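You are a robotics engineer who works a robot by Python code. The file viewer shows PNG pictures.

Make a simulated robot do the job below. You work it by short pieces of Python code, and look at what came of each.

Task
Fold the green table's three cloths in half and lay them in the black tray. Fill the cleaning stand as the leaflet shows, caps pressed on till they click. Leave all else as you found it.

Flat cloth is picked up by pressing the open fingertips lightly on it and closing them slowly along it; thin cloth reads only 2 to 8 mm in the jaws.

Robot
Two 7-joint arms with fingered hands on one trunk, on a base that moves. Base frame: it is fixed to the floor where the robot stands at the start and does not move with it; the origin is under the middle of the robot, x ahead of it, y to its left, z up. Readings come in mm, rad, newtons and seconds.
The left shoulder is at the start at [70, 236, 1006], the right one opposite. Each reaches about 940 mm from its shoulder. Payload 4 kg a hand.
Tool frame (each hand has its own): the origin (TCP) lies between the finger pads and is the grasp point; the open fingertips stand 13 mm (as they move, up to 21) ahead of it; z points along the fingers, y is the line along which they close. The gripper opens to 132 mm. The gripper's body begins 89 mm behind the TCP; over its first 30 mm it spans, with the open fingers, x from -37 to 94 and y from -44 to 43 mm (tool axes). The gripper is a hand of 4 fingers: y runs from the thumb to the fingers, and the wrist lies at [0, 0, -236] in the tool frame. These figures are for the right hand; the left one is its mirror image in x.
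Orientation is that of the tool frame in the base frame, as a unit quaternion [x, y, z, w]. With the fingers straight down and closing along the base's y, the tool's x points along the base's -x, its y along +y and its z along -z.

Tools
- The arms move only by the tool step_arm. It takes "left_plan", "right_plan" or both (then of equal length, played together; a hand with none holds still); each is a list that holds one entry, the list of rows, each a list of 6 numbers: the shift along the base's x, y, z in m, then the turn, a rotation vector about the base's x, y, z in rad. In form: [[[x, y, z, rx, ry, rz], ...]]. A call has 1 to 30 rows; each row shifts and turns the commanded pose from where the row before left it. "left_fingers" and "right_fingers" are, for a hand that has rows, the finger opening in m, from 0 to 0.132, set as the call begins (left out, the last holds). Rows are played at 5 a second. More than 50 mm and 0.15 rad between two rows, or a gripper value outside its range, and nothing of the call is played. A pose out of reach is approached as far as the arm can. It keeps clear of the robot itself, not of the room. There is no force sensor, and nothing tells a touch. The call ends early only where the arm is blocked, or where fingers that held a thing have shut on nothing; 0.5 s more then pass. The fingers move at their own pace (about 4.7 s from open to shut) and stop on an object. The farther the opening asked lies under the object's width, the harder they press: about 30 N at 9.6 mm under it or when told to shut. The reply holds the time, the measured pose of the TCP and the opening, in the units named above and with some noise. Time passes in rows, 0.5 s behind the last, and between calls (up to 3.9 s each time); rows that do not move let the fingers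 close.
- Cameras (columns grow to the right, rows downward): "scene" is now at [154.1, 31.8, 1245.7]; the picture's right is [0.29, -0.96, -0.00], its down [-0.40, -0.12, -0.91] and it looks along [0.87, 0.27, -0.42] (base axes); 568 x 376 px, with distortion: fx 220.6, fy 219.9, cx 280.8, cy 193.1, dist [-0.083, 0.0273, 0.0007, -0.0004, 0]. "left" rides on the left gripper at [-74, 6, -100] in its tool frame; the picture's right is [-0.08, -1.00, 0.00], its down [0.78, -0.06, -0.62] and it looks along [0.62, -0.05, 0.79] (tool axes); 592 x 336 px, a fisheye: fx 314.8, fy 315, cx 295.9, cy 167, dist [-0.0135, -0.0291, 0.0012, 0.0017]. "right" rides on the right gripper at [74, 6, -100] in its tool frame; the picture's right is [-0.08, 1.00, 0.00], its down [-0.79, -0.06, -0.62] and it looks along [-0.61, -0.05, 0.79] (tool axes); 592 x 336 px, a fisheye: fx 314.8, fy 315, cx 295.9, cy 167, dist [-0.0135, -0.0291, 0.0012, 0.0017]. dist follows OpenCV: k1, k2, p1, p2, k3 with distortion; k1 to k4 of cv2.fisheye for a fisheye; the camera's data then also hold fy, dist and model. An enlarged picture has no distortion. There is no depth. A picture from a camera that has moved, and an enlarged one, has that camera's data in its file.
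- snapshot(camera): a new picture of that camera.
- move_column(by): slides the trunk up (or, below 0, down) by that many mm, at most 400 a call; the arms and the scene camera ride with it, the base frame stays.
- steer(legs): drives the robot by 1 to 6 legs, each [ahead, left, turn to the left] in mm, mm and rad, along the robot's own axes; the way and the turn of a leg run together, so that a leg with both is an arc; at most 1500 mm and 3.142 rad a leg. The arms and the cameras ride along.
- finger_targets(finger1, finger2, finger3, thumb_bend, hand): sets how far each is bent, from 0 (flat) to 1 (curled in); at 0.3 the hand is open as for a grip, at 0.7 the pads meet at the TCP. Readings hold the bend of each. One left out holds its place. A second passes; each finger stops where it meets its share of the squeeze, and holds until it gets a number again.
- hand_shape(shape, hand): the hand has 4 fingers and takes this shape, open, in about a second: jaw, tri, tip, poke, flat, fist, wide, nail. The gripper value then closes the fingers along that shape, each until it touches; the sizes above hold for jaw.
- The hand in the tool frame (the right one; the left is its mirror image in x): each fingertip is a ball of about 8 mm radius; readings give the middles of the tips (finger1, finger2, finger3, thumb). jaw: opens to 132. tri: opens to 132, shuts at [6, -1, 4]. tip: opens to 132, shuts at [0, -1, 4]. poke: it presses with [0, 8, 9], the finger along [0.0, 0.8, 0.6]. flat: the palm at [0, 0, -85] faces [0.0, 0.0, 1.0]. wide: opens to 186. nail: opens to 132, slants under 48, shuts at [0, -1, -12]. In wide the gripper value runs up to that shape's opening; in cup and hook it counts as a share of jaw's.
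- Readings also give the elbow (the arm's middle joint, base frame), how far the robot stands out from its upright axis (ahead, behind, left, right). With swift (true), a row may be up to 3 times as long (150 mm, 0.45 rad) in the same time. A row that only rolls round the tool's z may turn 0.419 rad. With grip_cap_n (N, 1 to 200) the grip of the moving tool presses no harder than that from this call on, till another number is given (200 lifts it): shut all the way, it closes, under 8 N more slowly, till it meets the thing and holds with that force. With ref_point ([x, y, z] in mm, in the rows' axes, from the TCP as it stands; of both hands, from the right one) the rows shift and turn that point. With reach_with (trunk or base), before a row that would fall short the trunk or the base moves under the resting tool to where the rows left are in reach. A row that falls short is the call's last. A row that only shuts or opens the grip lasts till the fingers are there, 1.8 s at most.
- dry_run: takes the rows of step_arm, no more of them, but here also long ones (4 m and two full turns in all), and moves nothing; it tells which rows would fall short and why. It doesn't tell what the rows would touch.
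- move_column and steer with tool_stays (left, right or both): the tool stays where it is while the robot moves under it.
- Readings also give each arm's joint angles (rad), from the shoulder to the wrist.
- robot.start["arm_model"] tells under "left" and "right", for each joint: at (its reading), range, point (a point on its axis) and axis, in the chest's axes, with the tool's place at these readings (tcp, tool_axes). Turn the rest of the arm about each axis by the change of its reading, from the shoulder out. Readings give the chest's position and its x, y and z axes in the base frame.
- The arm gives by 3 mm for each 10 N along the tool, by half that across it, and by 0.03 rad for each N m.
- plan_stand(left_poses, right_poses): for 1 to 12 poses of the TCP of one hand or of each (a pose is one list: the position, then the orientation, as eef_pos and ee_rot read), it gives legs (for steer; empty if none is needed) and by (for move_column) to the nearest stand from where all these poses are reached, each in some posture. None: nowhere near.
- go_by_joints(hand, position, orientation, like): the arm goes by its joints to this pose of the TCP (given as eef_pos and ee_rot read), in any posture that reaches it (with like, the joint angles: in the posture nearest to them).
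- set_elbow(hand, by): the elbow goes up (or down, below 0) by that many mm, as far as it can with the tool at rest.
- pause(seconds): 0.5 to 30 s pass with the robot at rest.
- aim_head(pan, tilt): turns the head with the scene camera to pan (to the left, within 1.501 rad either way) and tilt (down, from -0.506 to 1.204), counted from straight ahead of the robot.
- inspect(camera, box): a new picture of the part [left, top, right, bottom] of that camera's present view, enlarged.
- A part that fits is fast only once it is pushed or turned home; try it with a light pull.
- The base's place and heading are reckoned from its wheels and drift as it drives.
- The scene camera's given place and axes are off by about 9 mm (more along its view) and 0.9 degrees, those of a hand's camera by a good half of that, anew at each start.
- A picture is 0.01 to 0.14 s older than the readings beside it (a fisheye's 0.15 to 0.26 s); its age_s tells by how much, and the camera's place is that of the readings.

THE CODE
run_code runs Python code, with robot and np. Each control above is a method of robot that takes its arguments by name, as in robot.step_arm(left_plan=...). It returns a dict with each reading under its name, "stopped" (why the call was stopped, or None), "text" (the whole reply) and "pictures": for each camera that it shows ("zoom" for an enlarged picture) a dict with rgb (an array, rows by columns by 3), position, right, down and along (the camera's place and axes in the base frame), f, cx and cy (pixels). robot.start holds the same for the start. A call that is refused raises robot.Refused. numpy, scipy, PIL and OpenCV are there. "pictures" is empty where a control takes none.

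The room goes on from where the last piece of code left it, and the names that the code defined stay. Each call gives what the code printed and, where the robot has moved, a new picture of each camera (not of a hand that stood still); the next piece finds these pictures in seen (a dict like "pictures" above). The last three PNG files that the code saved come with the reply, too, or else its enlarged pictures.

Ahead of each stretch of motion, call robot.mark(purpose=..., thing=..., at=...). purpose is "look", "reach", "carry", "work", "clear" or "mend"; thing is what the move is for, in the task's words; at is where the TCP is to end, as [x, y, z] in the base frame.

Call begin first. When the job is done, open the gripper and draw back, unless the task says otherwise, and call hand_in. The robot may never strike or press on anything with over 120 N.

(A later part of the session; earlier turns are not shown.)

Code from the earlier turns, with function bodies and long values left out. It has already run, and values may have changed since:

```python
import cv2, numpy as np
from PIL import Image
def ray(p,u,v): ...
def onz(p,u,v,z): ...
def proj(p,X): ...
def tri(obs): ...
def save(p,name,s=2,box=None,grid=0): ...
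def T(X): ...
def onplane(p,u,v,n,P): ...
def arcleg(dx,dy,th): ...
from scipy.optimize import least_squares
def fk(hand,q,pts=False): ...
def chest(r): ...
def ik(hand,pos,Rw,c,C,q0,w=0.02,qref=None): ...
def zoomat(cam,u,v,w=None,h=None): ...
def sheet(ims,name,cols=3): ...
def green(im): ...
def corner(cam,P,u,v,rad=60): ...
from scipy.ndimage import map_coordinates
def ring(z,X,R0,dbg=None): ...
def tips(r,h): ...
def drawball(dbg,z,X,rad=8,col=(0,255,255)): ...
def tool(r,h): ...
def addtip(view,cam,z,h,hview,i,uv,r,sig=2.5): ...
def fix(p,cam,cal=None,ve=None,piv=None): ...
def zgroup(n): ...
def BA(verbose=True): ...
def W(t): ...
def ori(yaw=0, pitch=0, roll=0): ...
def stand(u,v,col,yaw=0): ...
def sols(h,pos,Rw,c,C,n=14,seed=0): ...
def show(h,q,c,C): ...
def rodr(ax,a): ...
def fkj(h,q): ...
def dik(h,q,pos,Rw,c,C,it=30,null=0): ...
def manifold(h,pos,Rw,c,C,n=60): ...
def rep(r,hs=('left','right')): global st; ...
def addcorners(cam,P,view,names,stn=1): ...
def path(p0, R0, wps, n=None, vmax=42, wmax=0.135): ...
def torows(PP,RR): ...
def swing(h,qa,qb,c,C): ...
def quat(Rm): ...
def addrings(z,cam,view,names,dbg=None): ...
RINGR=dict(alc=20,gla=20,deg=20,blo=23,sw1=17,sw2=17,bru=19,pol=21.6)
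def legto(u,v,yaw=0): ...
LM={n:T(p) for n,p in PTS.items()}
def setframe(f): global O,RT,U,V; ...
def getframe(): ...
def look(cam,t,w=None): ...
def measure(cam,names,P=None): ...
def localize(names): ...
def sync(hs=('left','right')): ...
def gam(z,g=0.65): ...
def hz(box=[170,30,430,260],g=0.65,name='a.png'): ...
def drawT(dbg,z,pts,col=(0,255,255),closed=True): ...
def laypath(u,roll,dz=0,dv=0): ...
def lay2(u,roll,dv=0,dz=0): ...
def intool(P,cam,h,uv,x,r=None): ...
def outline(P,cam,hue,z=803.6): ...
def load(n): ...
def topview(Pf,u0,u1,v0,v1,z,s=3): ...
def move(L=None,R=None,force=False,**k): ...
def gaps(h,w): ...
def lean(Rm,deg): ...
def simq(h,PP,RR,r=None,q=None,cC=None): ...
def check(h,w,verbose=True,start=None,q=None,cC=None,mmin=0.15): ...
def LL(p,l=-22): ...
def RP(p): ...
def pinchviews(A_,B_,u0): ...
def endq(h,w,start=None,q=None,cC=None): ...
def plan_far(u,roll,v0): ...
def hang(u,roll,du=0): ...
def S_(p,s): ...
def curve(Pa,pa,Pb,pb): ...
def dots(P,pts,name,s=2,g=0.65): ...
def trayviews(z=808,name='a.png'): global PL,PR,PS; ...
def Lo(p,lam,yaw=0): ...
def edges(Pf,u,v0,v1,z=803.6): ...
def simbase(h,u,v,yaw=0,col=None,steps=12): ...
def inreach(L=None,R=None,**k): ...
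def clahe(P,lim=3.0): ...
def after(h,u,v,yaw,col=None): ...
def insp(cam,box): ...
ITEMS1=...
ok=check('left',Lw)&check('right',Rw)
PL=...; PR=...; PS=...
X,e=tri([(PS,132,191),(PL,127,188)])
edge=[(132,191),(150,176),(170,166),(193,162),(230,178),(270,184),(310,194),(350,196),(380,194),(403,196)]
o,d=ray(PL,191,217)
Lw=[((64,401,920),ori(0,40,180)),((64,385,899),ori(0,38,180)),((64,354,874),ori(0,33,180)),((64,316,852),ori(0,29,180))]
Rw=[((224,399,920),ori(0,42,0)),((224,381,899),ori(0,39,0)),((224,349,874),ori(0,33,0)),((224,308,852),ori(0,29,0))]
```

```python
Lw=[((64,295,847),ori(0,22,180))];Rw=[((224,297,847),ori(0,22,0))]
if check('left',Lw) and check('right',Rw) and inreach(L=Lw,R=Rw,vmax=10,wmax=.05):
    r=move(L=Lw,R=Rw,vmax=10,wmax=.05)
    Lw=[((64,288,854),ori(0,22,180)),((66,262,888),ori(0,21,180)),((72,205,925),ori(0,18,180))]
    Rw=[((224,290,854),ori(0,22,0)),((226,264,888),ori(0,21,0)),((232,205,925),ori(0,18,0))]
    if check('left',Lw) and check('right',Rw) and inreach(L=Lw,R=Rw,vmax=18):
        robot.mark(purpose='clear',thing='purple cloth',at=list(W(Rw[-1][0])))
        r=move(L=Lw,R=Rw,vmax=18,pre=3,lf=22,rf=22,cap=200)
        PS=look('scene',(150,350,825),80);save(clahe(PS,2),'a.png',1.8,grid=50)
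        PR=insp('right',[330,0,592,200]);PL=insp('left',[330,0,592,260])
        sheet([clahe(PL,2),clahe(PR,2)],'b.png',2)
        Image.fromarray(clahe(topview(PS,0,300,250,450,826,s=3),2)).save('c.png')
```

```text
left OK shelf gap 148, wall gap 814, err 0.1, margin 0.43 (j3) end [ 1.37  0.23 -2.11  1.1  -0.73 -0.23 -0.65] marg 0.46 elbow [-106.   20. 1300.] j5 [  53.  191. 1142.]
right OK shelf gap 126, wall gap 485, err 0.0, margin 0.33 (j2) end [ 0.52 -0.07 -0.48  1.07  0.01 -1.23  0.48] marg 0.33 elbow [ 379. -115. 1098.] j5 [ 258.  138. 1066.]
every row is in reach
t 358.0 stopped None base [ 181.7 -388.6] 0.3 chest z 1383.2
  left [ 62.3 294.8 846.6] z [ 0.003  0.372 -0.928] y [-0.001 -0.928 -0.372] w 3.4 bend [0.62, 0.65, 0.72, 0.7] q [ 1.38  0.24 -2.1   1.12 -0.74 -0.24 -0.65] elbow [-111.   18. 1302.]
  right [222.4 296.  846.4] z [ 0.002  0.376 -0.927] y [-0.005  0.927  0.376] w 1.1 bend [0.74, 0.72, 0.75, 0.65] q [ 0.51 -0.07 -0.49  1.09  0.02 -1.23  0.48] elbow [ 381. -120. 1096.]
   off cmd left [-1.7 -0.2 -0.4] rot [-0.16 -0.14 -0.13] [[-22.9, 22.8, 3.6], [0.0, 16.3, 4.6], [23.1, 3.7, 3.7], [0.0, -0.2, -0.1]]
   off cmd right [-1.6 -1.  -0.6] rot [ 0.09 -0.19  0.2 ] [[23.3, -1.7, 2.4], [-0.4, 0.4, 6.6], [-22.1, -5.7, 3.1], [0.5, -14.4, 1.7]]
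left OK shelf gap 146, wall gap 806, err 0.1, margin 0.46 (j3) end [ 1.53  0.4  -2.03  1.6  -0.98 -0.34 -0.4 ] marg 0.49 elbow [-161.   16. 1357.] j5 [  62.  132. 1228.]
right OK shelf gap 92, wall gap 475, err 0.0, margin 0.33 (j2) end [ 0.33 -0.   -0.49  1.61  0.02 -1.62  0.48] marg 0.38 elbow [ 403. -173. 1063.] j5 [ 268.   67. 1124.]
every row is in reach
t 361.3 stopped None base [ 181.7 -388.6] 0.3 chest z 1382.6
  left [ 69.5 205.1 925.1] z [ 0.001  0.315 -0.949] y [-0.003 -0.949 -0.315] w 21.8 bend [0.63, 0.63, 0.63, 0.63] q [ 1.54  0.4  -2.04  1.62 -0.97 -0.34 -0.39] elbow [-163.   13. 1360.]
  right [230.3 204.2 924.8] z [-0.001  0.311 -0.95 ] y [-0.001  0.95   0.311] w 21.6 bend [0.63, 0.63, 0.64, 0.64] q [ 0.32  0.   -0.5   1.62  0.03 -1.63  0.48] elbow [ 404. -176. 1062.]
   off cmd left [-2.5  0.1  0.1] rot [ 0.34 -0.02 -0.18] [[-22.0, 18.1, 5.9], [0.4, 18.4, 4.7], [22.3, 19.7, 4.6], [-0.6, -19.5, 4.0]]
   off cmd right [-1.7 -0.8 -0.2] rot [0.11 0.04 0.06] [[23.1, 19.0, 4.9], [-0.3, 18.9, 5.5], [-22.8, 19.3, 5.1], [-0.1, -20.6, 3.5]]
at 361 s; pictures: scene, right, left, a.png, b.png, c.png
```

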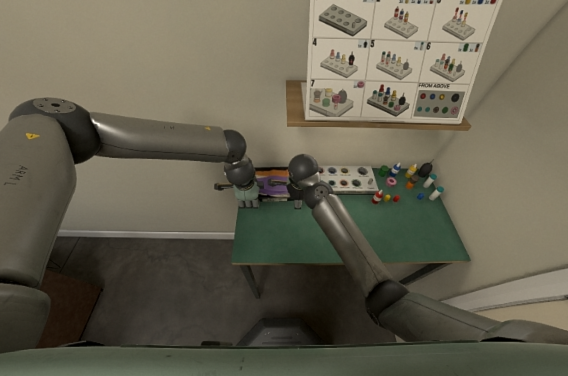

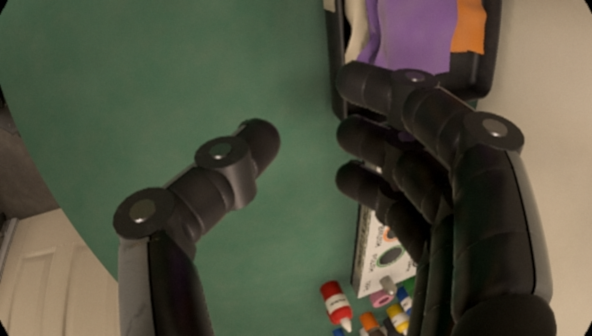

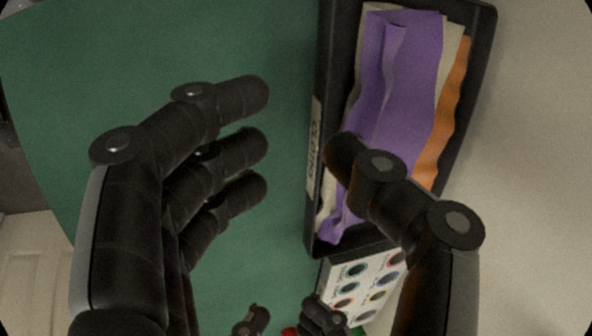

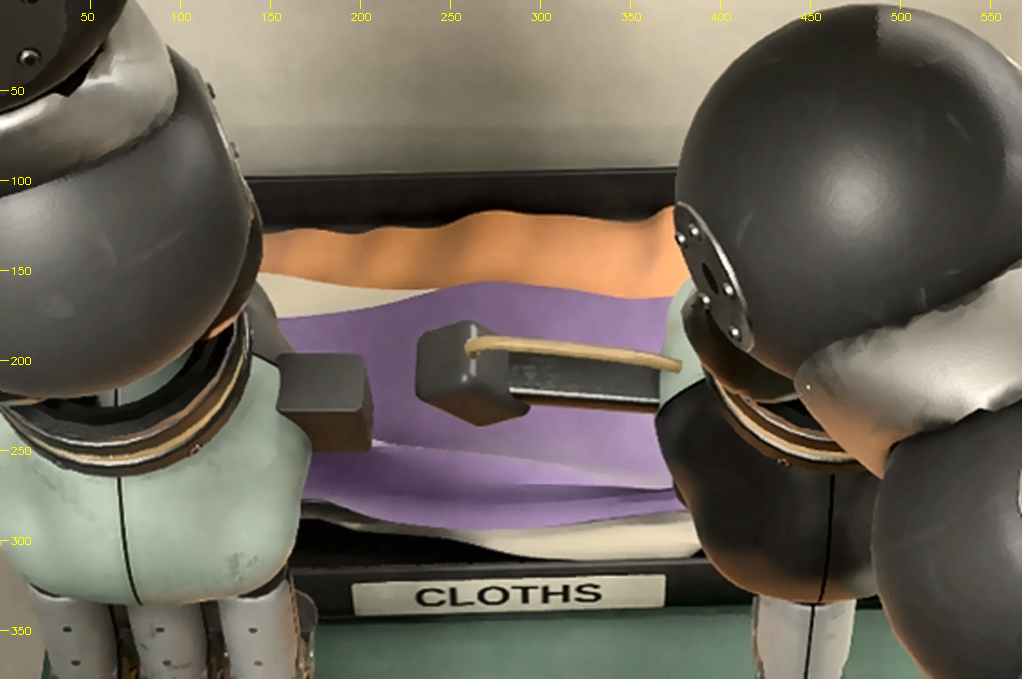

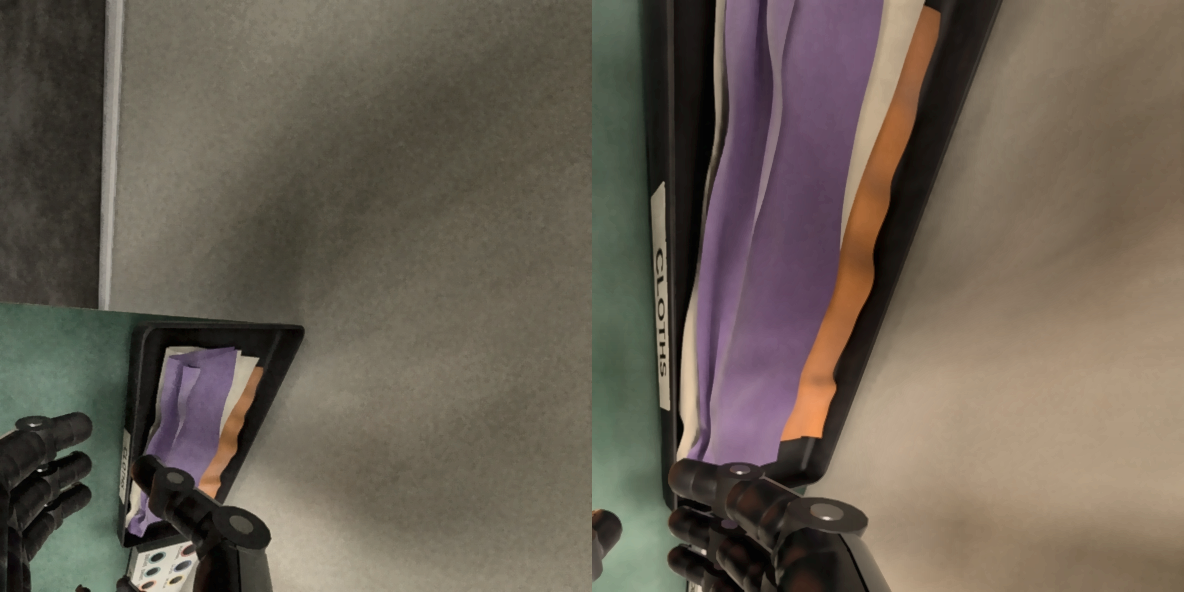

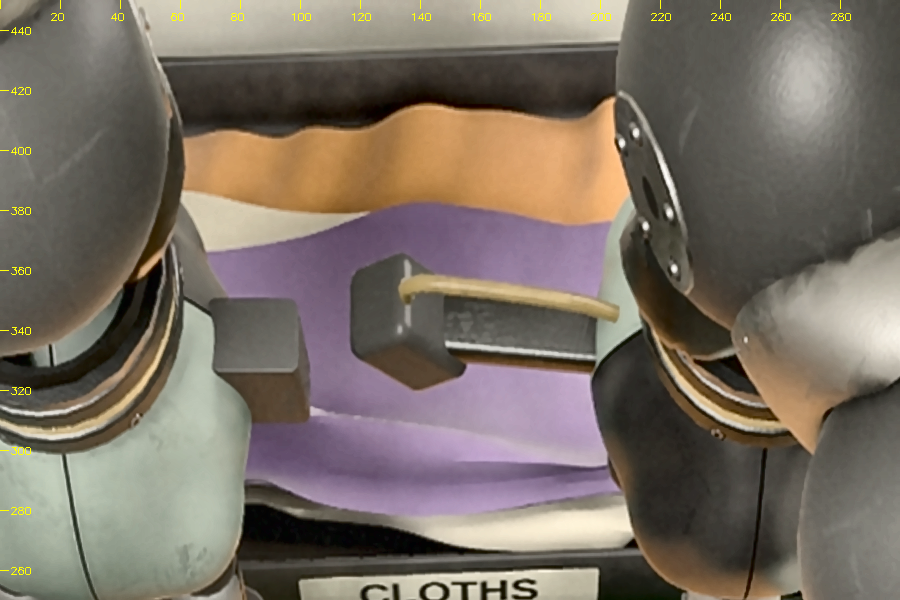

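```python
Z1_=insp('left',[355,0,475,120]);Z2_=insp('left',[300,160,420,280]);Z3_=insp('right',[340,0,500,160])
sheet([clahe(Z1_,2),clahe(Z2_,2)],'a.png',2)
PLs=fix(robot.snapshot(camera='left')['pictures']['left'],'left');PLz=insp('left',[290,0,540,250])
sheet([clahe(topview(PLz,0,300,250,450,824,s=3),2),clahe(topview(PR,0,300,250,450,824,s=3),2)],'b.png',1)
save(clahe(Z3_,2),'c.png',1.2)
```

```text
at 361 s; pictures: a.png, b.png, c.png
```

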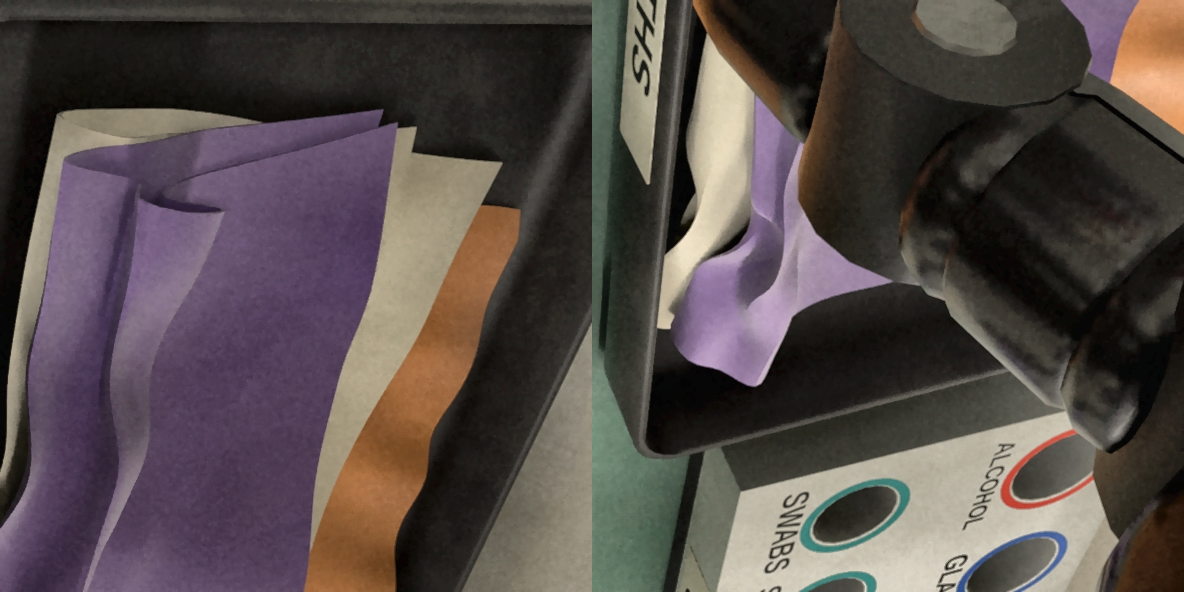

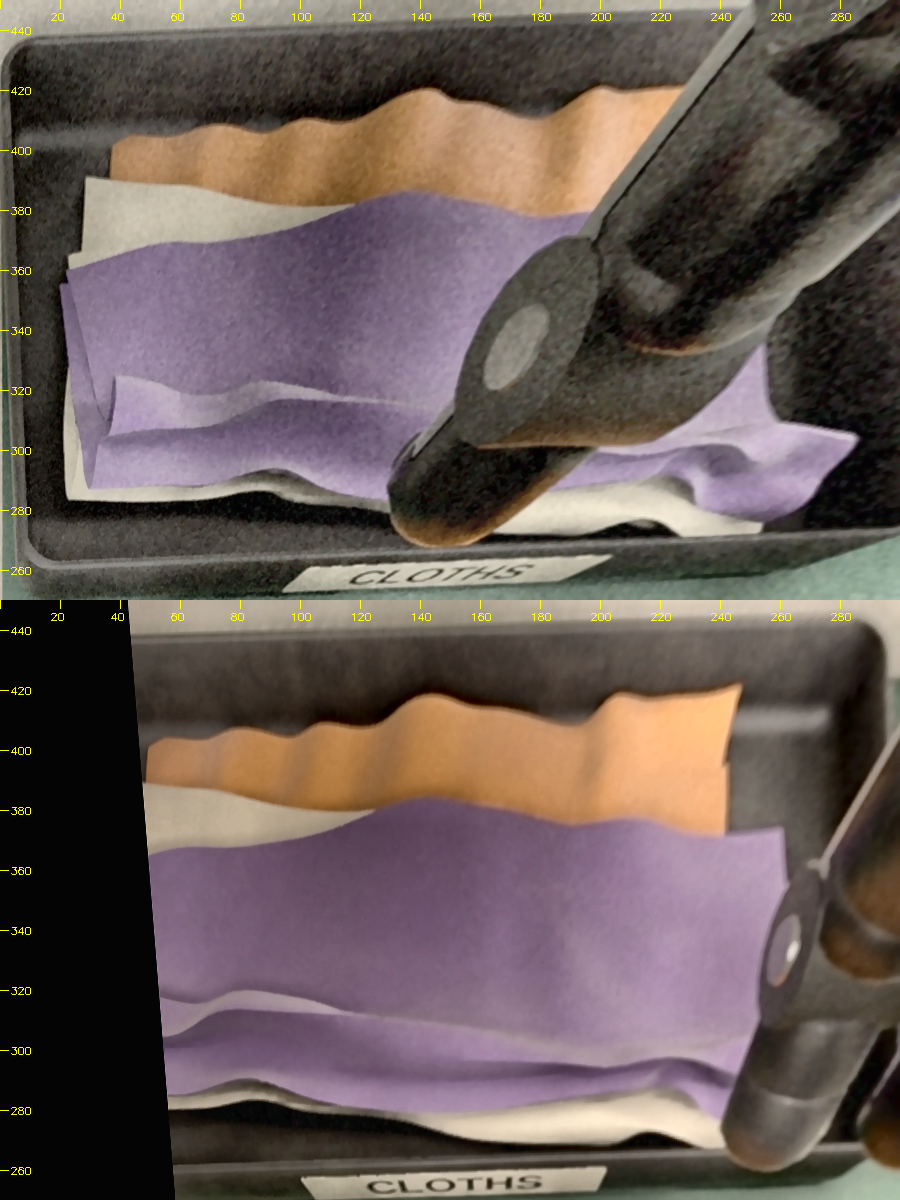

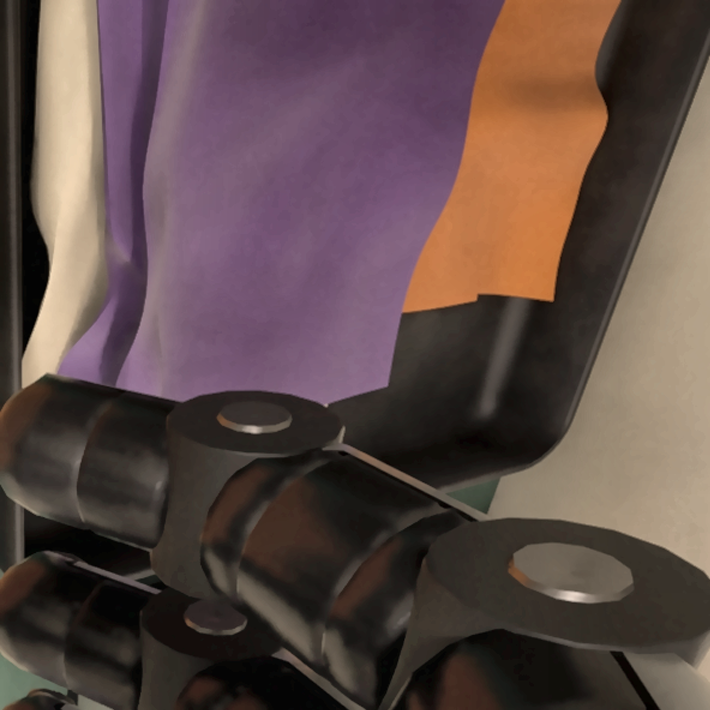

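```python
ITEMS2=dict(frame=getframe().copy(),S=[look('scene',(700,350,835),95),look('scene',(610,340,835),50),look('scene',(770,370,835),50)])
save(gam(ITEMS2['S'][0],.7),'a.png',2,grid=50)
Zl=robot.inspect(camera='scene',box=[300,0,505,130])['pictures']['zoom'];save(Zl,'b.png',2)
save(gam(ITEMS1['S'][1],.7),'c.png',2,grid=50)
print(LM, RINGR)
```

```text
{'alc': array([345.307, 406.573, 833.12 ]), 'blo': array([538.535, 403.999, 833.12 ]), 'bru': array([442.433, 336.127, 833.12 ]), 'deg': array([457.512, 406.406, 833.12 ]), 'gla': array([401.422, 406.456, 833.12 ]), 'o_fr': array([283.14 , 237.558, 803.535]), 'o_nl': array([ 28.676,  19.826, 803.599]), 'o_nr': array([276.308,  15.291, 803.549]), 'p_fl': array([595.759, 241.548, 803.548]), 'p_fr': array([842.93 , 236.148, 803.65 ]), 'p_nl': array([588.693,  19.859, 803.516]), 'p_nr': array([835.06 ,  14.794, 803.549]), 'pol': array([496.356, 336.016, 833.12 ]), 'sw1': array([342.324, 336.238, 833.12 ]), 'sw2': array([390.386, 336.122, 833.12 ]), 'w_fl': array([315.554, 242.122, 803.721]), 'w_fr': array([563.442, 237.112, 803.655]), 'w_nl': array([308.949,  19.577, 803.617]), 'w_nr': array([556.516,  15.427, 803.855]), 'o_fl': array([ 36.792, 242.479, 803.617])} {'alc': 20, 'gla': 20, 'deg': 20, 'blo': 23, 'sw1': 17, 'sw2': 17, 'bru': 19, 'pol': 21.6}
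at 361 s; pictures: a.png, b.png, c.png
```

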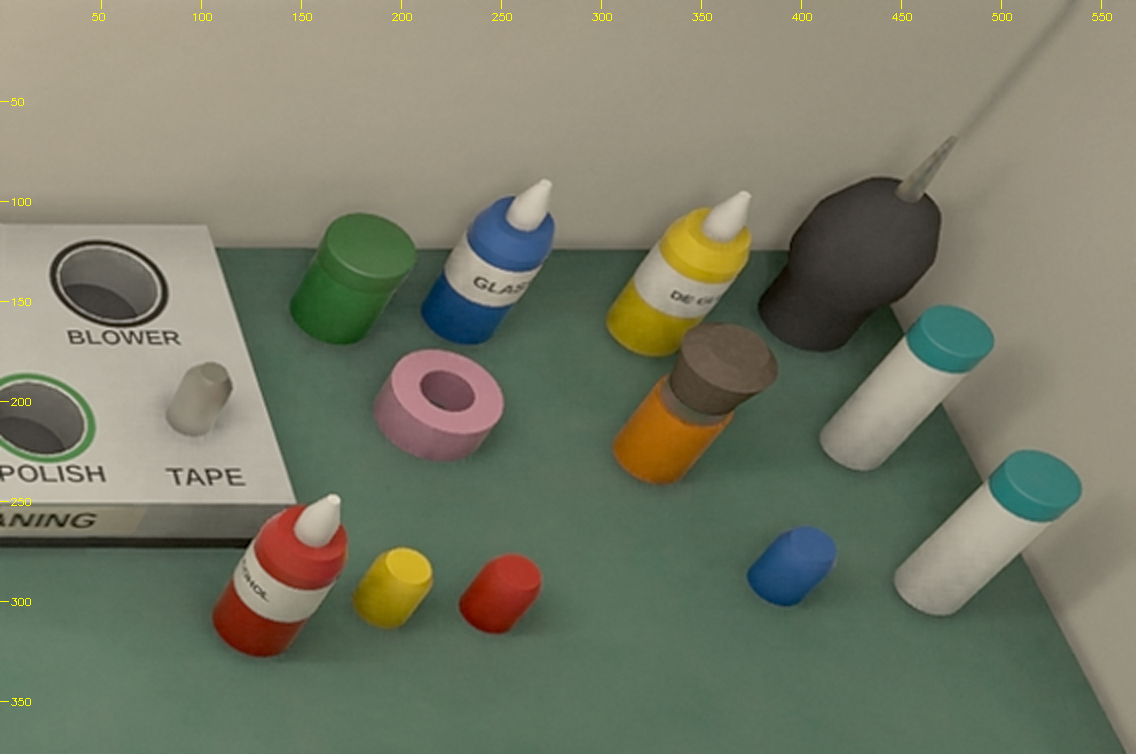

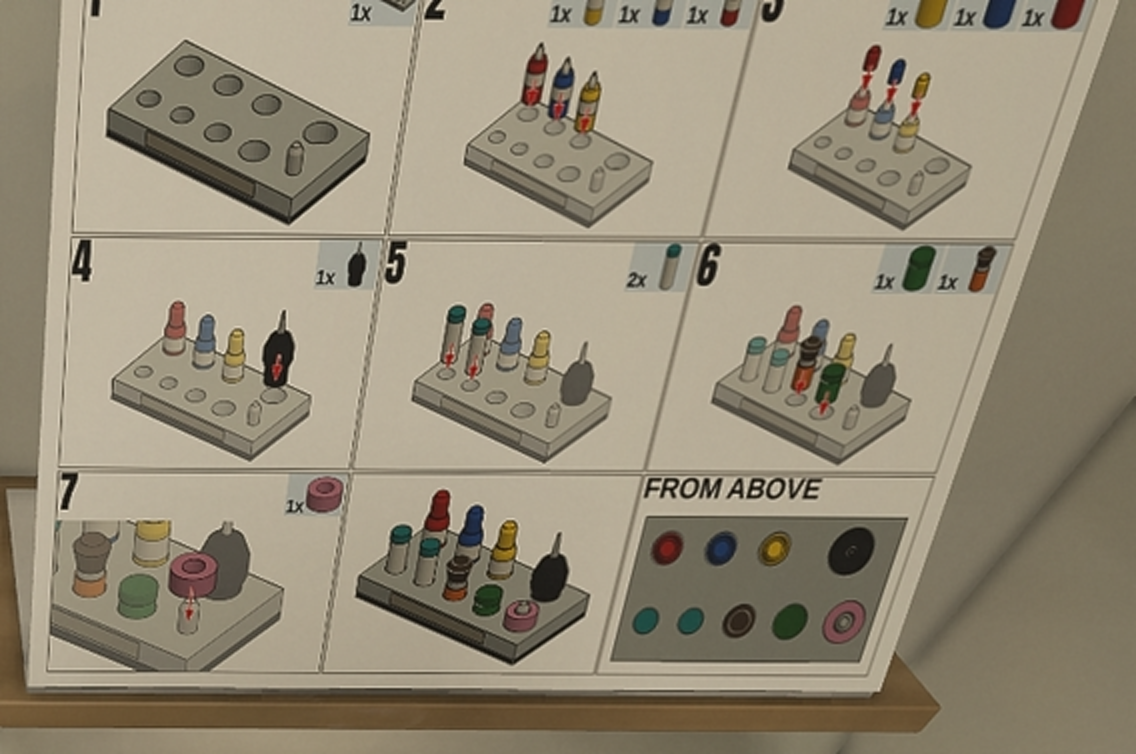

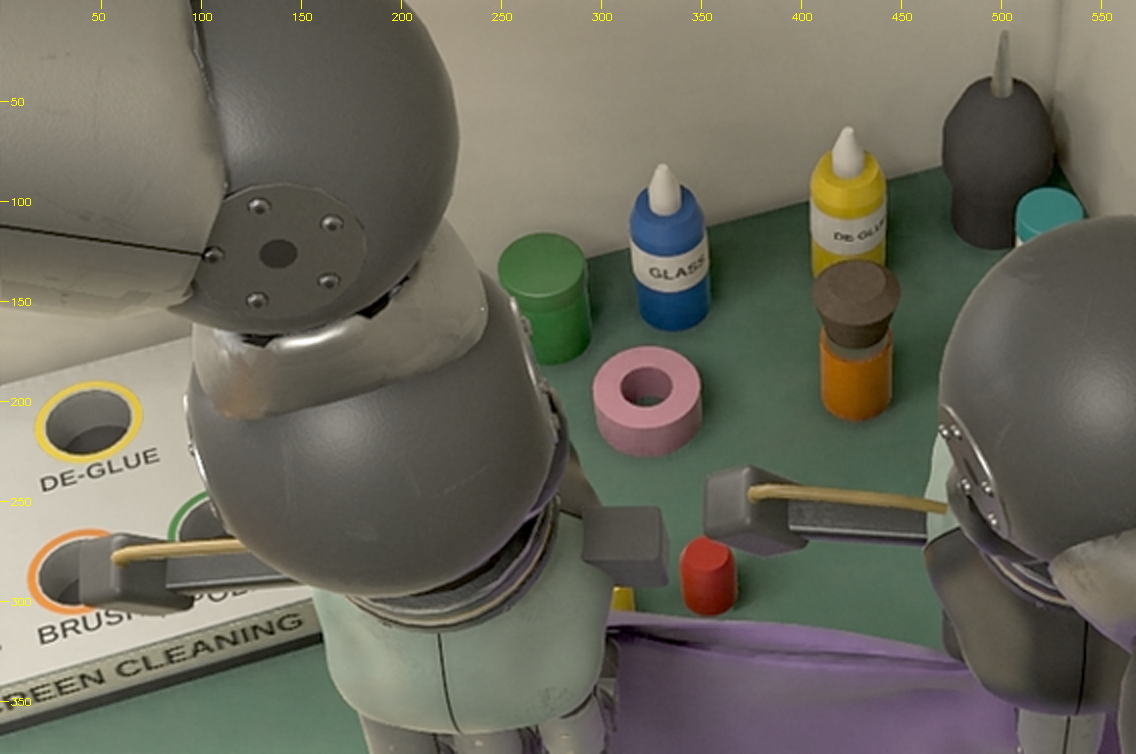

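```python
def tot(P,frame=None):
    f=getframe() if frame is None else frame;c,s=np.cos(f[2]),np.sin(f[2]);M=np.array([[c,s,0],[-s,c,0],[0,0,1]]);q=dict(P)
    q['position']=M@(np.array(P['position'])-[f[0],f[1],0])
    for k in ('right','down','along'): q[k]=M@np.array(P[k])
    return q
A=tot(ITEMS2['S'][0],ITEMS2['frame']);B=tot(ITEMS1['S'][1],ITEMS1['frame']);C_=tot(ITEMS1['L'][3],ITEMS1['frame']);D_=tot(ITEMS1['R'][0],ITEMS1['frame'])
a={'red':(166,249),'blue':(272,92),'yel':(372,97),'blo':(476,69),'pol':(185,122),'tape':(223,194),'bru':(364,178),'sw1':(517,240),'sw2':(475,166),'cy':(203,284),'cr':(258,287),'cb':(406,273),'peg':(107,186)}
b={'blue':(331,84),'yel':(424,66),'blo':(502,17),'pol':(271,133),'tape':(323,194),'bru':(428,146),'cr':(354,278)}
c={'red':(161,191),'blue':(417,318),'yel':(371,424),'blo':(385,511),'pol':(372,195),'tape':(249,266),'bru':(262,427),'cy':(109,262),'cr':(110,331),'peg':(303,42)}
for k in a:
    ob=[(A,*a[k])]+([(B,*b[k])] if k in b else [])+([(C_,*c[k])] if k in c else [])
    if len(ob)>1: X,e=tri(ob);print(k,X.round(1),e)
save(gam(D_,.7),'a.png',1.6,grid=50);save(gam(C_,.7),'b.png',1.6,grid=50)
```

```text
red [612.4 316.  809. ] [0.1, 0.1]
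blue [690.6 408.1 886.3] [2.0, 1.5, 1.6]
yel [765.1 403.5 885.4] [1.6, 1.8, 1.6]
blo [832.7 410.3 908.8] [1.3, 1.7, 1.6]
pol [641.1 413.5 844.5] [1.2, 0.5, 1.2]
tape [664.2 358.1 823.6] [1.5, 1.9, 2.0]
bru [746.1 341.1 864.6] [0.9, 1.4, 1.5]
cy [629.4 279.4 816.2] [2.0, 2.0]
cr [661.8 269.6 825.7] [0.7, 1.5, 2.1]
peg [555.  336.5 861.3] [1.1, 1.1]
at 361 s; pictures: a.png, b.png
```

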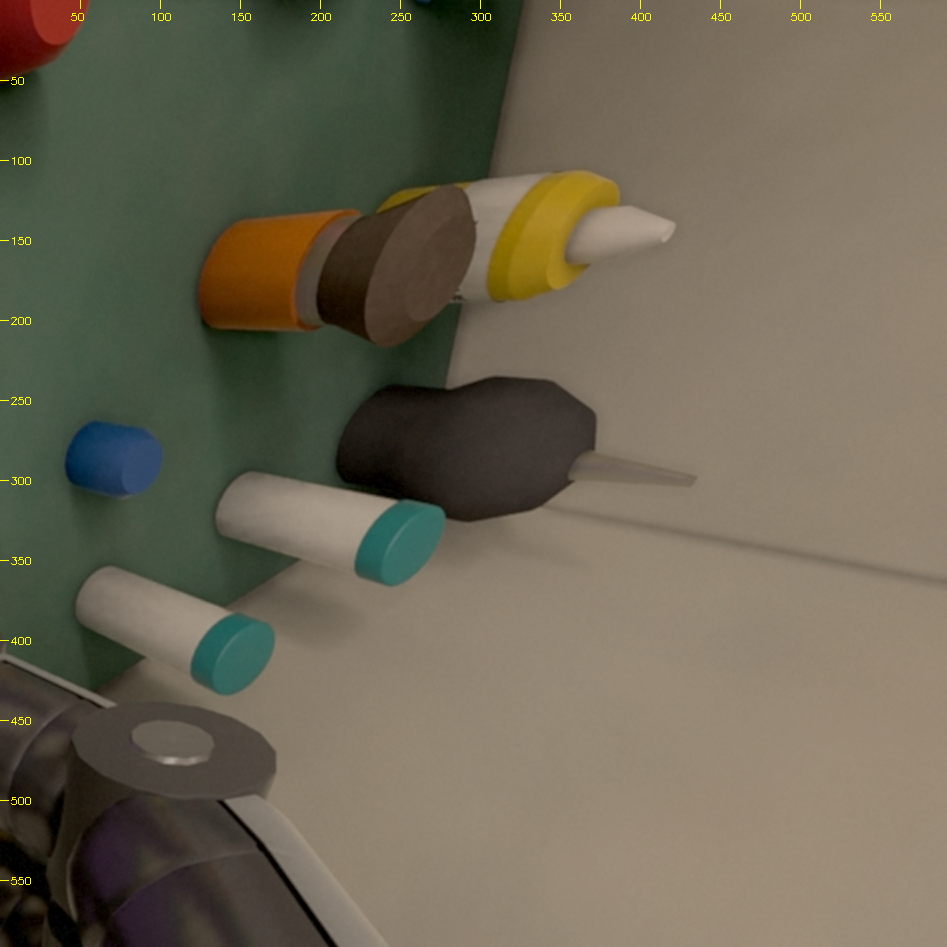

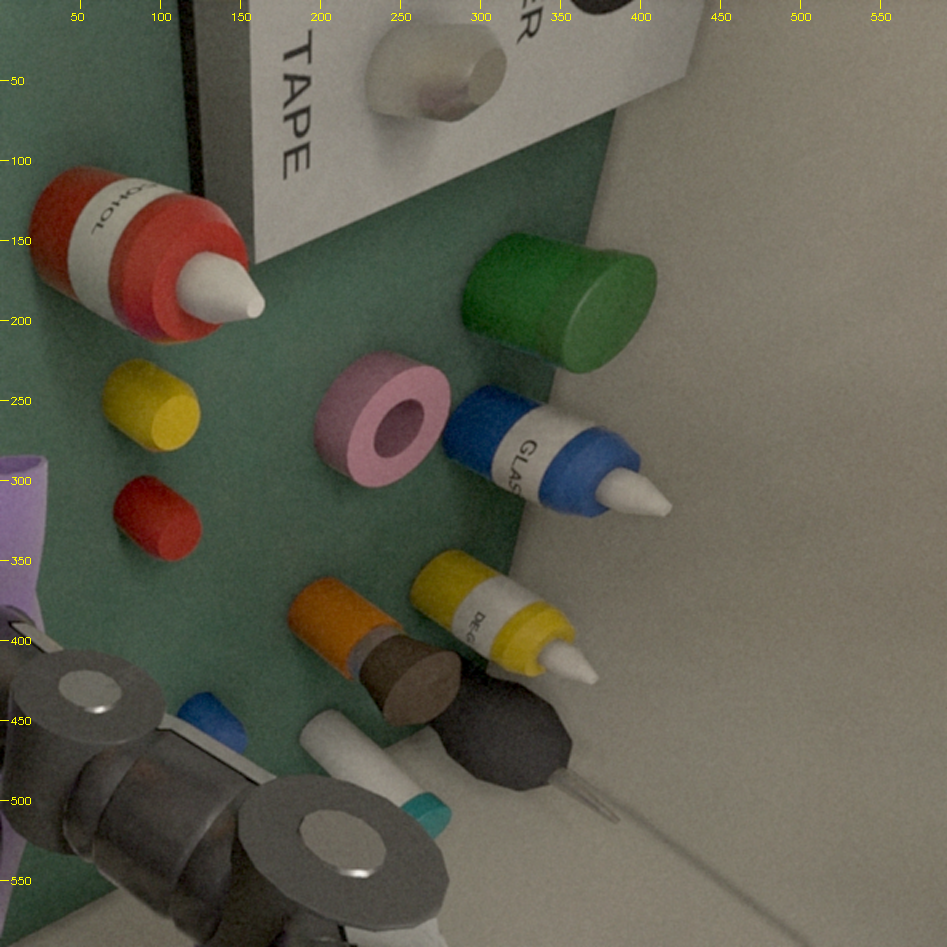

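```python
def basis(ax):
    ax=np.array(ax,float);ax/=np.linalg.norm(ax);e1=np.cross([0,1,0],ax);e1/=np.linalg.norm(e1);return e1,np.cross(ax,e1),ax
def surf(b,ax,r,z,th):
    e1,e2,a=basis(ax);r,z,th=np.broadcast_arrays(r,z,th);return np.array(b)+z[...,None]*a+r[...,None]*(np.cos(th)[...,None]*e1+np.sin(th)[...,None]*e2)
def silmask(P,b,ax,prof,S=4):
    H,W_=P['rgb'].shape[:2];m=np.zeros((H,W_),np.uint8);th=np.linspace(0,6.283,40)
    rings=[proj(P,surf(b,ax,r,z,th)) for r,z in prof]
    for r0,r1 in zip(rings,rings[1:]): cv2.fillConvexPoly(m,cv2.convexHull(np.round(np.r_[r0,r1]*16).astype(np.int32)),1,shift=4)
    return m
def samples(P,b,ax,prof,occ=None,rims=()):
    # returns (segment index, t, theta, image normal) of outline points
    e1,e2,a=basis(ax);c=np.array(P['position'])-b;ce=np.array([c@e1,c@e2]);D=np.linalg.norm(ce);ph=np.arctan2(ce[1],ce[0]);cz=c@a;out=[]
    m=silmask(P,b,ax,prof);inner=cv2.erode(m,np.ones((5,5),np.uint8));H,W_=m.shape
    for i,(r,z) in enumerate(prof):
        th=np.linspace(0,6.283,48,endpoint=False);q=proj(P,surf(b,ax,r,z,th));tn=proj(P,surf(b,ax,r,z,th+.01))-q;ln=np.linalg.norm(tn,axis=1);step=max(1,int(3/(ln.mean()*13)+.5))
        for k in range(0,48,step):
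            vis=(i,'top') in rims or ((i,'near') in rims and np.cos(th[k]-ph)>0.25)
            out.append((min(i,len(prof)-2),float(i==len(prof)-1),th[k],q[k],tn[k]/ln[k],vis))
    for i in range(len(prof)-1):
        (r0,z0),(r1,z1)=prof[i],prof[i+1]
        if abs(z1-z0)<1: continue
        s=(r1-r0)/(z1-z0);cs=(r0+s*(cz-z0))/D
        if abs(cs)>=1: continue
        for sg in (1,-1):
            th=ph+sg*np.arccos(cs);e=proj(P,surf(b,ax,np.array([r0,r1]),np.array([z0,z1]),th));L_=np.linalg.norm(e[1]-e[0]);n=max(1,int(L_/4))
            for t in (np.arange(n)+.5)/n:
                q=proj(P,surf(b,ax,np.array([r0+t*(r1-r0)]),z0+t*(z1-z0),th))[0];out.append((i,t,th,q,(e[1]-e[0])/L_,False))
    res=[]
    for i,t,th,q,tn,vis in out:
        x,y=int(round(q[0])),int(round(q[1]))
        if 6<=x<W_-6 and 6<=y<H-6 and (vis or not inner[y,x]) and (occ is None or not occ[y,x]): res.append((i,t,th,-tn[1],tn[0],q[0],q[1]))
    return np.array(res).reshape(-1,7)
def edgefind(P,S_,rng):
    if '_g' not in P: P['_g']=cv2.GaussianBlur(np.sqrt(P['rgb'].astype(np.float32)/255),(0,0),1.0)
    d=np.arange(-rng,rng+.01,.25);Q=S_[:,None,5:7]+d[None,:,None]*S_[:,None,3:5]
    val=np.stack([map_coordinates(P['_g'][...,c],[Q[...,1],Q[...,0]],order=1,mode='nearest') for c in range(3)],-1)
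    g=np.linalg.norm(val[:,4:]-val[:,:-4],axis=-1);dd=d[2:-2];k=(g*np.exp(-.5*(dd/(rng*.9))**2)).argmax(1);gm=g[np.arange(len(k)),k]
    return S_[:,5:7]+dd[k,None]*S_[:,3:5],np.clip(gm/0.03,0,1)*(k>0)*(k<len(dd)-1)
def fitrev(views,model,x0,sig,occ=None,rims=(),rngs=(8,6,4,3,2.5),off=0.0):
    # model(x)->(base,axis,profile); views in table coordinates; off: allowed shift of each view in px
    x=np.r_[x0,np.zeros(2*len(views))];n=len(x0);x0=np.array(x0,float);sig=np.array(sig,float)
    for rng in rngs:
        b,ax,prof=model(x[:n]);data=[]
        for j,P in enumerate(views):
            S_=samples(P,np.array(b,float),ax,prof,None if occ is None else occ[j],rims)
            if len(S_): S_[:,5:7]+=x[n+2*j:n+2*j+2];data.append((j,P,S_,*edgefind(P,S_,rng)))
        def f(y):
            b,ax,prof=model(y[:n]);pr=np.array(prof,float);o=[]
            for j,P,S_,E,w in data:
                i=S_[:,0].astype(int);rz=pr[i]+S_[:,1:2]*(pr[i+1]-pr[i]);q=proj(P,surf(b,ax,rz[:,0],rz[:,1],S_[:,2]))+y[n+2*j:n+2*j+2];e=w*((q-E)*S_[:,3:5]).sum(1)
                o.append(np.sign(e)*np.sqrt(np.log1p(e**2)))
            return np.concatenate(o+[(y[:n]-x0)/sig,y[n:]/max(off,1e-3)])
        s=least_squares(f,x,diff_step=None,x_scale=np.r_[np.minimum(sig,1),np.ones(2*len(views))],max_nfev=25);x=s.x
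    return x[:n],x[n:].reshape(-1,2),np.median(np.abs(s.fun[:-len(x)]))
def drawrev(im,P,b,ax,prof,o=(0,0),s=1,col=(255,0,255),rims=()):
    for q in samples(P,np.array(b,float),ax,prof,rims=rims)[:,5:7]+o: cv2.circle(im,(int((q[0]+.5)*s),int((q[1]+.5)*s)),1,col,-1)
UP=(0,0,1.)
PROF={'bottle':[(15,0),(15,53),(10.5,61),(6,61.01),(6,70),(2,84)],'cap':[(10,0),(10,18),(7.5,26)],'blo':[(18,0),(18,22),(24,38),(24,56),(14,76),(4,76.01),(1.5,107)],
 'swab':[(12,0),(12,70),(13,70.01),(13,80)],'pol':[(17,0),(17,32),(17.5,32.01),(17.5,42)],'bru':[(14,0),(14,35),(12,35.01),(12,44),(16,60),(12,62)],'tape':[(21,0),(21,21)],'peg':[(8,0),(8,22),(5,28)]}
KIND=dict(red='bottle',blue='bottle',yel='bottle',cr='cap',cb='cap',cy='cap',blo='blo',sw1='swab',sw2='swab',pol='pol',bru='bru',tape='tape',peg='peg')
POS={k:onz(A,*a[k],(833.1 if k=='peg' else 802)+PROF[KIND[k]][-1][1]) for k in a}
for k in POS: POS[k][2]=833.1 if k=='peg' else 802
ims=[]
for P in (A,B,C_,D_):
    im=cv2.resize(gam(P,.7),None,fx=1.3,fy=1.3)
    for k in POS: drawrev(im,P,POS[k],UP,PROF[KIND[k]],s=1.3)
    ims.append(im)
sheet(ims[:2],'a.png',1);sheet(ims[2:],'b.png',2);print({k:v.round(1) for k,v in POS.items()})
```

```text
{'red': array([567.8, 259.2, 802. ]), 'blue': array([688.3, 407.6, 802. ]), 'yel': array([762.5, 402.7, 802. ]), 'blo': array([830.7, 409.6, 802. ]), 'pol': array([640.8, 415. , 802. ]), 'tape': array([663. , 358.9, 802. ]), 'bru': array([745.5, 341.4, 802. ]), 'sw1': array([817.3, 270.7, 802. ]), 'sw2': array([816., 338., 802.]), 'cy': array([620. , 270.1, 802. ]), 'cr': array([659.5, 267.6, 802. ]), 'cb': array([772.8, 280.4, 802. ]), 'peg': array([554.1, 335.5, 833.1])}
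at 361 s; pictures: a.png, b.png
```

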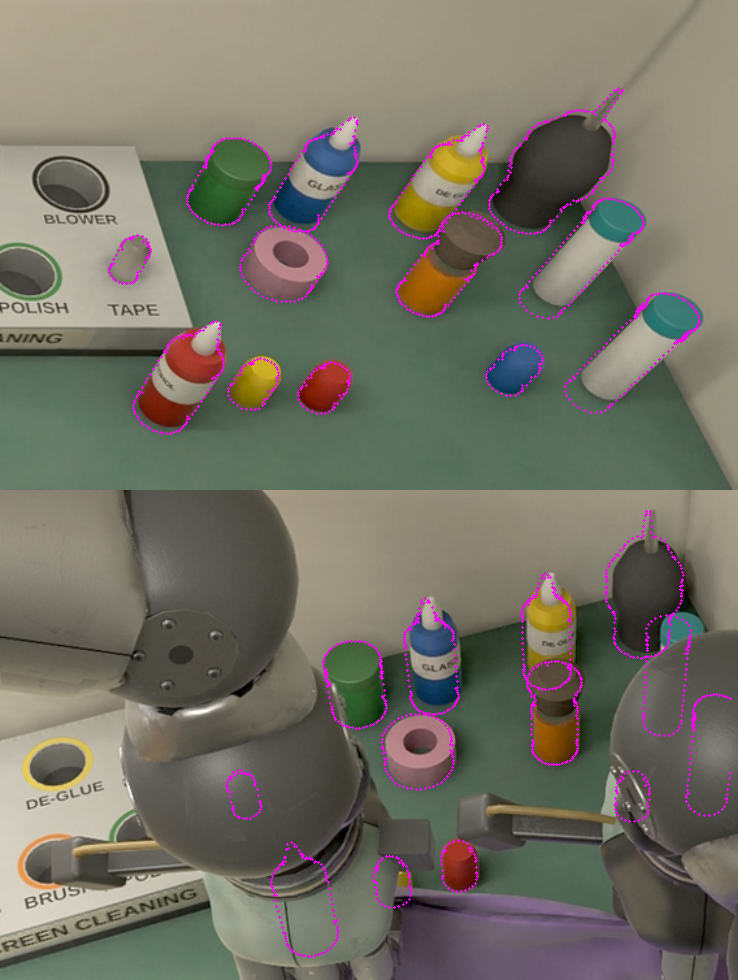

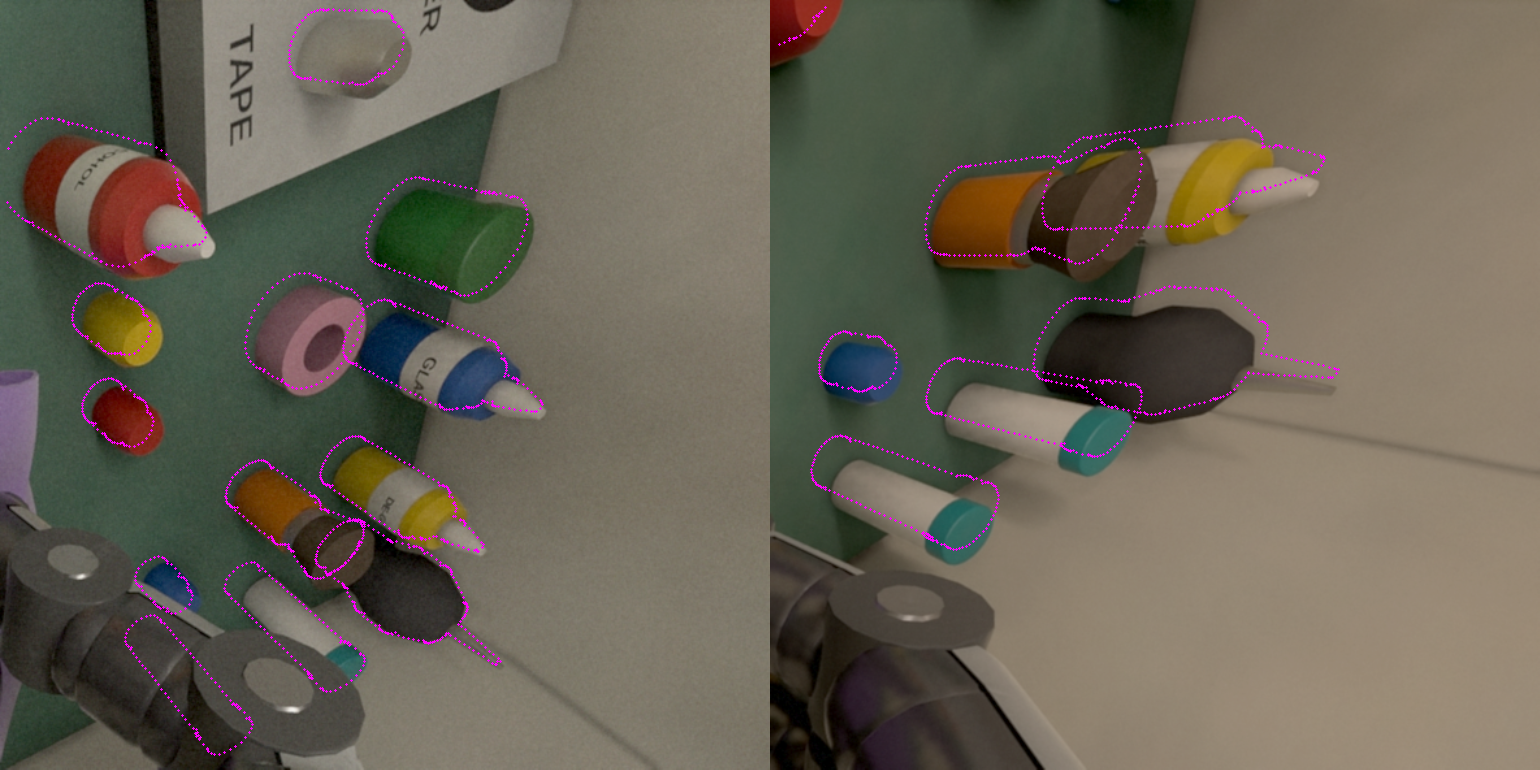

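```python
def shifted(P,d): q=dict(P);q['position']=np.array(P['position'])+d;return q
dC=np.array([-2.5,-2.5,0]);dD=np.array([-4.,-1,0])
Cs=[shifted(tot(p,ITEMS1['frame']),dC) for p in ITEMS1['L']];Ds=shifted(D_,dD)
PROF['swab']=[(12,0),(12,60),(13,60.01),(13,70)];PROF['bottle']=[(15,0),(15,56),(11.5,64),(6,64.01),(6,72),(2,84)];PROF['bru']=[(14,0),(14,36),(12,36.01),(12,44),(17,62),(12,64)];PROF['cap']=[(9.5,0),(9.5,19),(8,26)]
POS={k:onz(A,*a[k],(833.1 if k=='peg' else 802)+PROF[KIND[k]][-1][1]) for k in a}
for k in POS: POS[k][2]=833.1 if k=='peg' else 802
def occl(P,k,pos=None):
    pos=pos or POS;c=np.array(P['position']);m=np.zeros(P['rgb'].shape[:2],np.uint8)
    for o in pos:
        if o!=k and np.linalg.norm((pos[o]-c)[:2])<np.linalg.norm((pos[k]-c)[:2]): m|=silmask(P,pos[o],UP,PROF[KIND[o]])
    return cv2.dilate(m,np.ones((9,9),np.uint8))
def shape(k,views,rims=(),off=4):
    pr=np.array(PROF[KIND[k]],float);ru=[];zu=[];ri=[];zi=[]
    for j,(r_,z_) in enumerate(pr):
        if j and r_==pr[j-1,0]: ri.append(ri[-1])
        else: ri.append(len(ru));ru.append(r_)
        if j==0: zi.append(-1)
        elif z_-pr[j-1,1]<.1: zi.append(zi[-1])
        else: zi.append(len(zu));zu.append(z_)
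    def model(x): return (x[0],x[1],POS[k][2]),UP,[(x[2+i],0 if j<0 else x[2+len(ru)+j]) for i,j in zip(ri,zi)]
    x,o,e=fitrev(views,model,np.r_[POS[k][:2],ru,zu],[5,5]+[2]*len(ru)+[3]*len(zu),occ=[occl(P,k) for P in views],rims=rims,off=off)
    print(k,x[:2].round(1),np.round(model(x)[2],1).tolist(),o.round(1).tolist(),round(e,2));return model(x),o,views
FIT={}
FIT['red']=shape('red',[A,Cs[0]],rims=[(2,'near'),(1,'near'),(5,'top')])
FIT['blue']=shape('blue',[A,B,Cs[1]],rims=[(2,'near')])
FIT['yel']=shape('yel',[A,B,Cs[2],Ds],rims=[(2,'near')])
FIT['cy']=shape('cy',[A,Cs[0]],rims=[(2,'top')])
FIT['cr']=shape('cr',[A,B,Cs[3]])
FIT['cb']=shape('cb',[A,Ds],rims=[(2,'top')])
FIT['blo']=shape('blo',[A,B,Cs[2],Ds])
FIT['sw1']=shape('sw1',[A,Ds],rims=[(2,'near'),(3,'top')]);FIT['sw2']=shape('sw2',[A,Ds],rims=[(2,'near'),(3,'top')])
FIT['pol']=shape('pol',[A,B,Cs[1]],rims=[(3,'top')]);FIT['bru']=shape('bru',[A,B,Cs[2],Ds],rims=[(1,'near'),(3,'near'),(4,'near')])
FIT['tape']=shape('tape',[A,B,Cs[1]],rims=[(1,'top')]);FIT['peg']=shape('peg',[A,Cs[1]])
ims=[]
for P in (A,Cs[0],Cs[1],Cs[2],Ds,B):
    im=cv2.resize(gam(P,.7),None,fx=1.3,fy=1.3)
    for k,(m,o,vs) in FIT.items():
        for j,v_ in enumerate(vs):
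            if v_ is P: drawrev(im,P,*m,o=o[j],s=1.3)
    ims.append(im)
sheet(ims[1:5],'b.png',2);sheet([ims[0],ims[5]],'a.png',1)
```

```text
red [569.3 260. ] [[15.5, 0.0], [15.5, 50.5], [11.7, 62.3], [5.9, 62.3], [5.9, 69.6], [1.7, 81.9]] [[1.4, -4.3], [4.3, 2.3]] 0.36
blue [692.5 413. ] [[14.9, 0.0], [14.9, 50.1], [12.0, 59.0], [6.2, 59.0], [6.2, 67.1], [2.1, 79.2]] [[0.2, -0.3], [0.4, -0.5], [4.4, 6.9]] 0.3
yel [765.5 404.1] [[14.9, 0.0], [14.9, 54.6], [11.9, 62.8], [5.8, 62.8], [5.8, 70.1], [1.9, 82.8]] [[-2.2, 0.2], [0.9, 0.4], [1.9, 1.8], [1.6, -0.2]] 0.29
cy [622.  271.8] [[10.2, 0.0], [10.2, 19.3], [8.5, 25.7]] [[-0.9, -0.1], [-0.0, 3.0]] 0.3
cr [660.9 268.4] [[10.2, 0.0], [10.2, 19.1], [8.9, 24.2]] [[-0.7, -0.9], [0.1, 0.6], [1.6, 2.7]] 0.25
cb [773.3 281. ] [[10.3, 0.0], [10.3, 19.1], [8.3, 25.8]] [[-0.2, -0.9], [0.4, 1.7]] 0.23
blo [834.7 410.4] [[17.9, 0.0], [17.9, 20.9], [23.0, 36.6], [23.0, 52.1], [15.8, 68.3], [5.1, 68.3], [1.4, 106.1]] [[-2.9, -1.8], [-0.6, -1.2], [7.2, 3.7], [6.3, -0.5]] 0.27
sw1 [828.7 275.1] [[12.3, 0.0], [12.3, 61.2], [12.8, 61.2], [12.8, 70.1]] [[-0.9, -4.9], [5.6, 1.9]] 0.26
sw2 [826.2 344.9] [[12.2, 0.0], [12.2, 61.5], [12.9, 61.5], [12.9, 70.5]] [[0.8, -2.2], [4.5, 3.8]] 0.25
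pol [640.3 414.1] [[15.9, 0.0], [15.9, 33.4], [17.3, 33.4], [17.3, 42.8]] [[-0.2, -0.2], [0.6, -0.3], [3.7, 5.7]] 0.29
bru [745.2 343.1] [[13.8, 0.0], [13.8, 35.5], [12.2, 35.5], [12.2, 41.4], [17.2, 60.9], [14.2, 63.1]] [[2.4, 0.3], [2.7, 0.6], [-0.2, 10.2], [0.8, 4.5]] 0.32
tape [665.4 360.1] [[21.1, 0.0], [21.1, 18.0]] [[-0.7, -0.3], [-0.1, 0.2], [2.7, 4.4]] 0.23
peg [555.1 335.9] [[8.8, 0.0], [8.8, 22.0], [5.4, 27.6]] [[-1.6, 0.2], [0.6, 0.5]] 0.25
at 361 s; pictures: b.png, a.png
```

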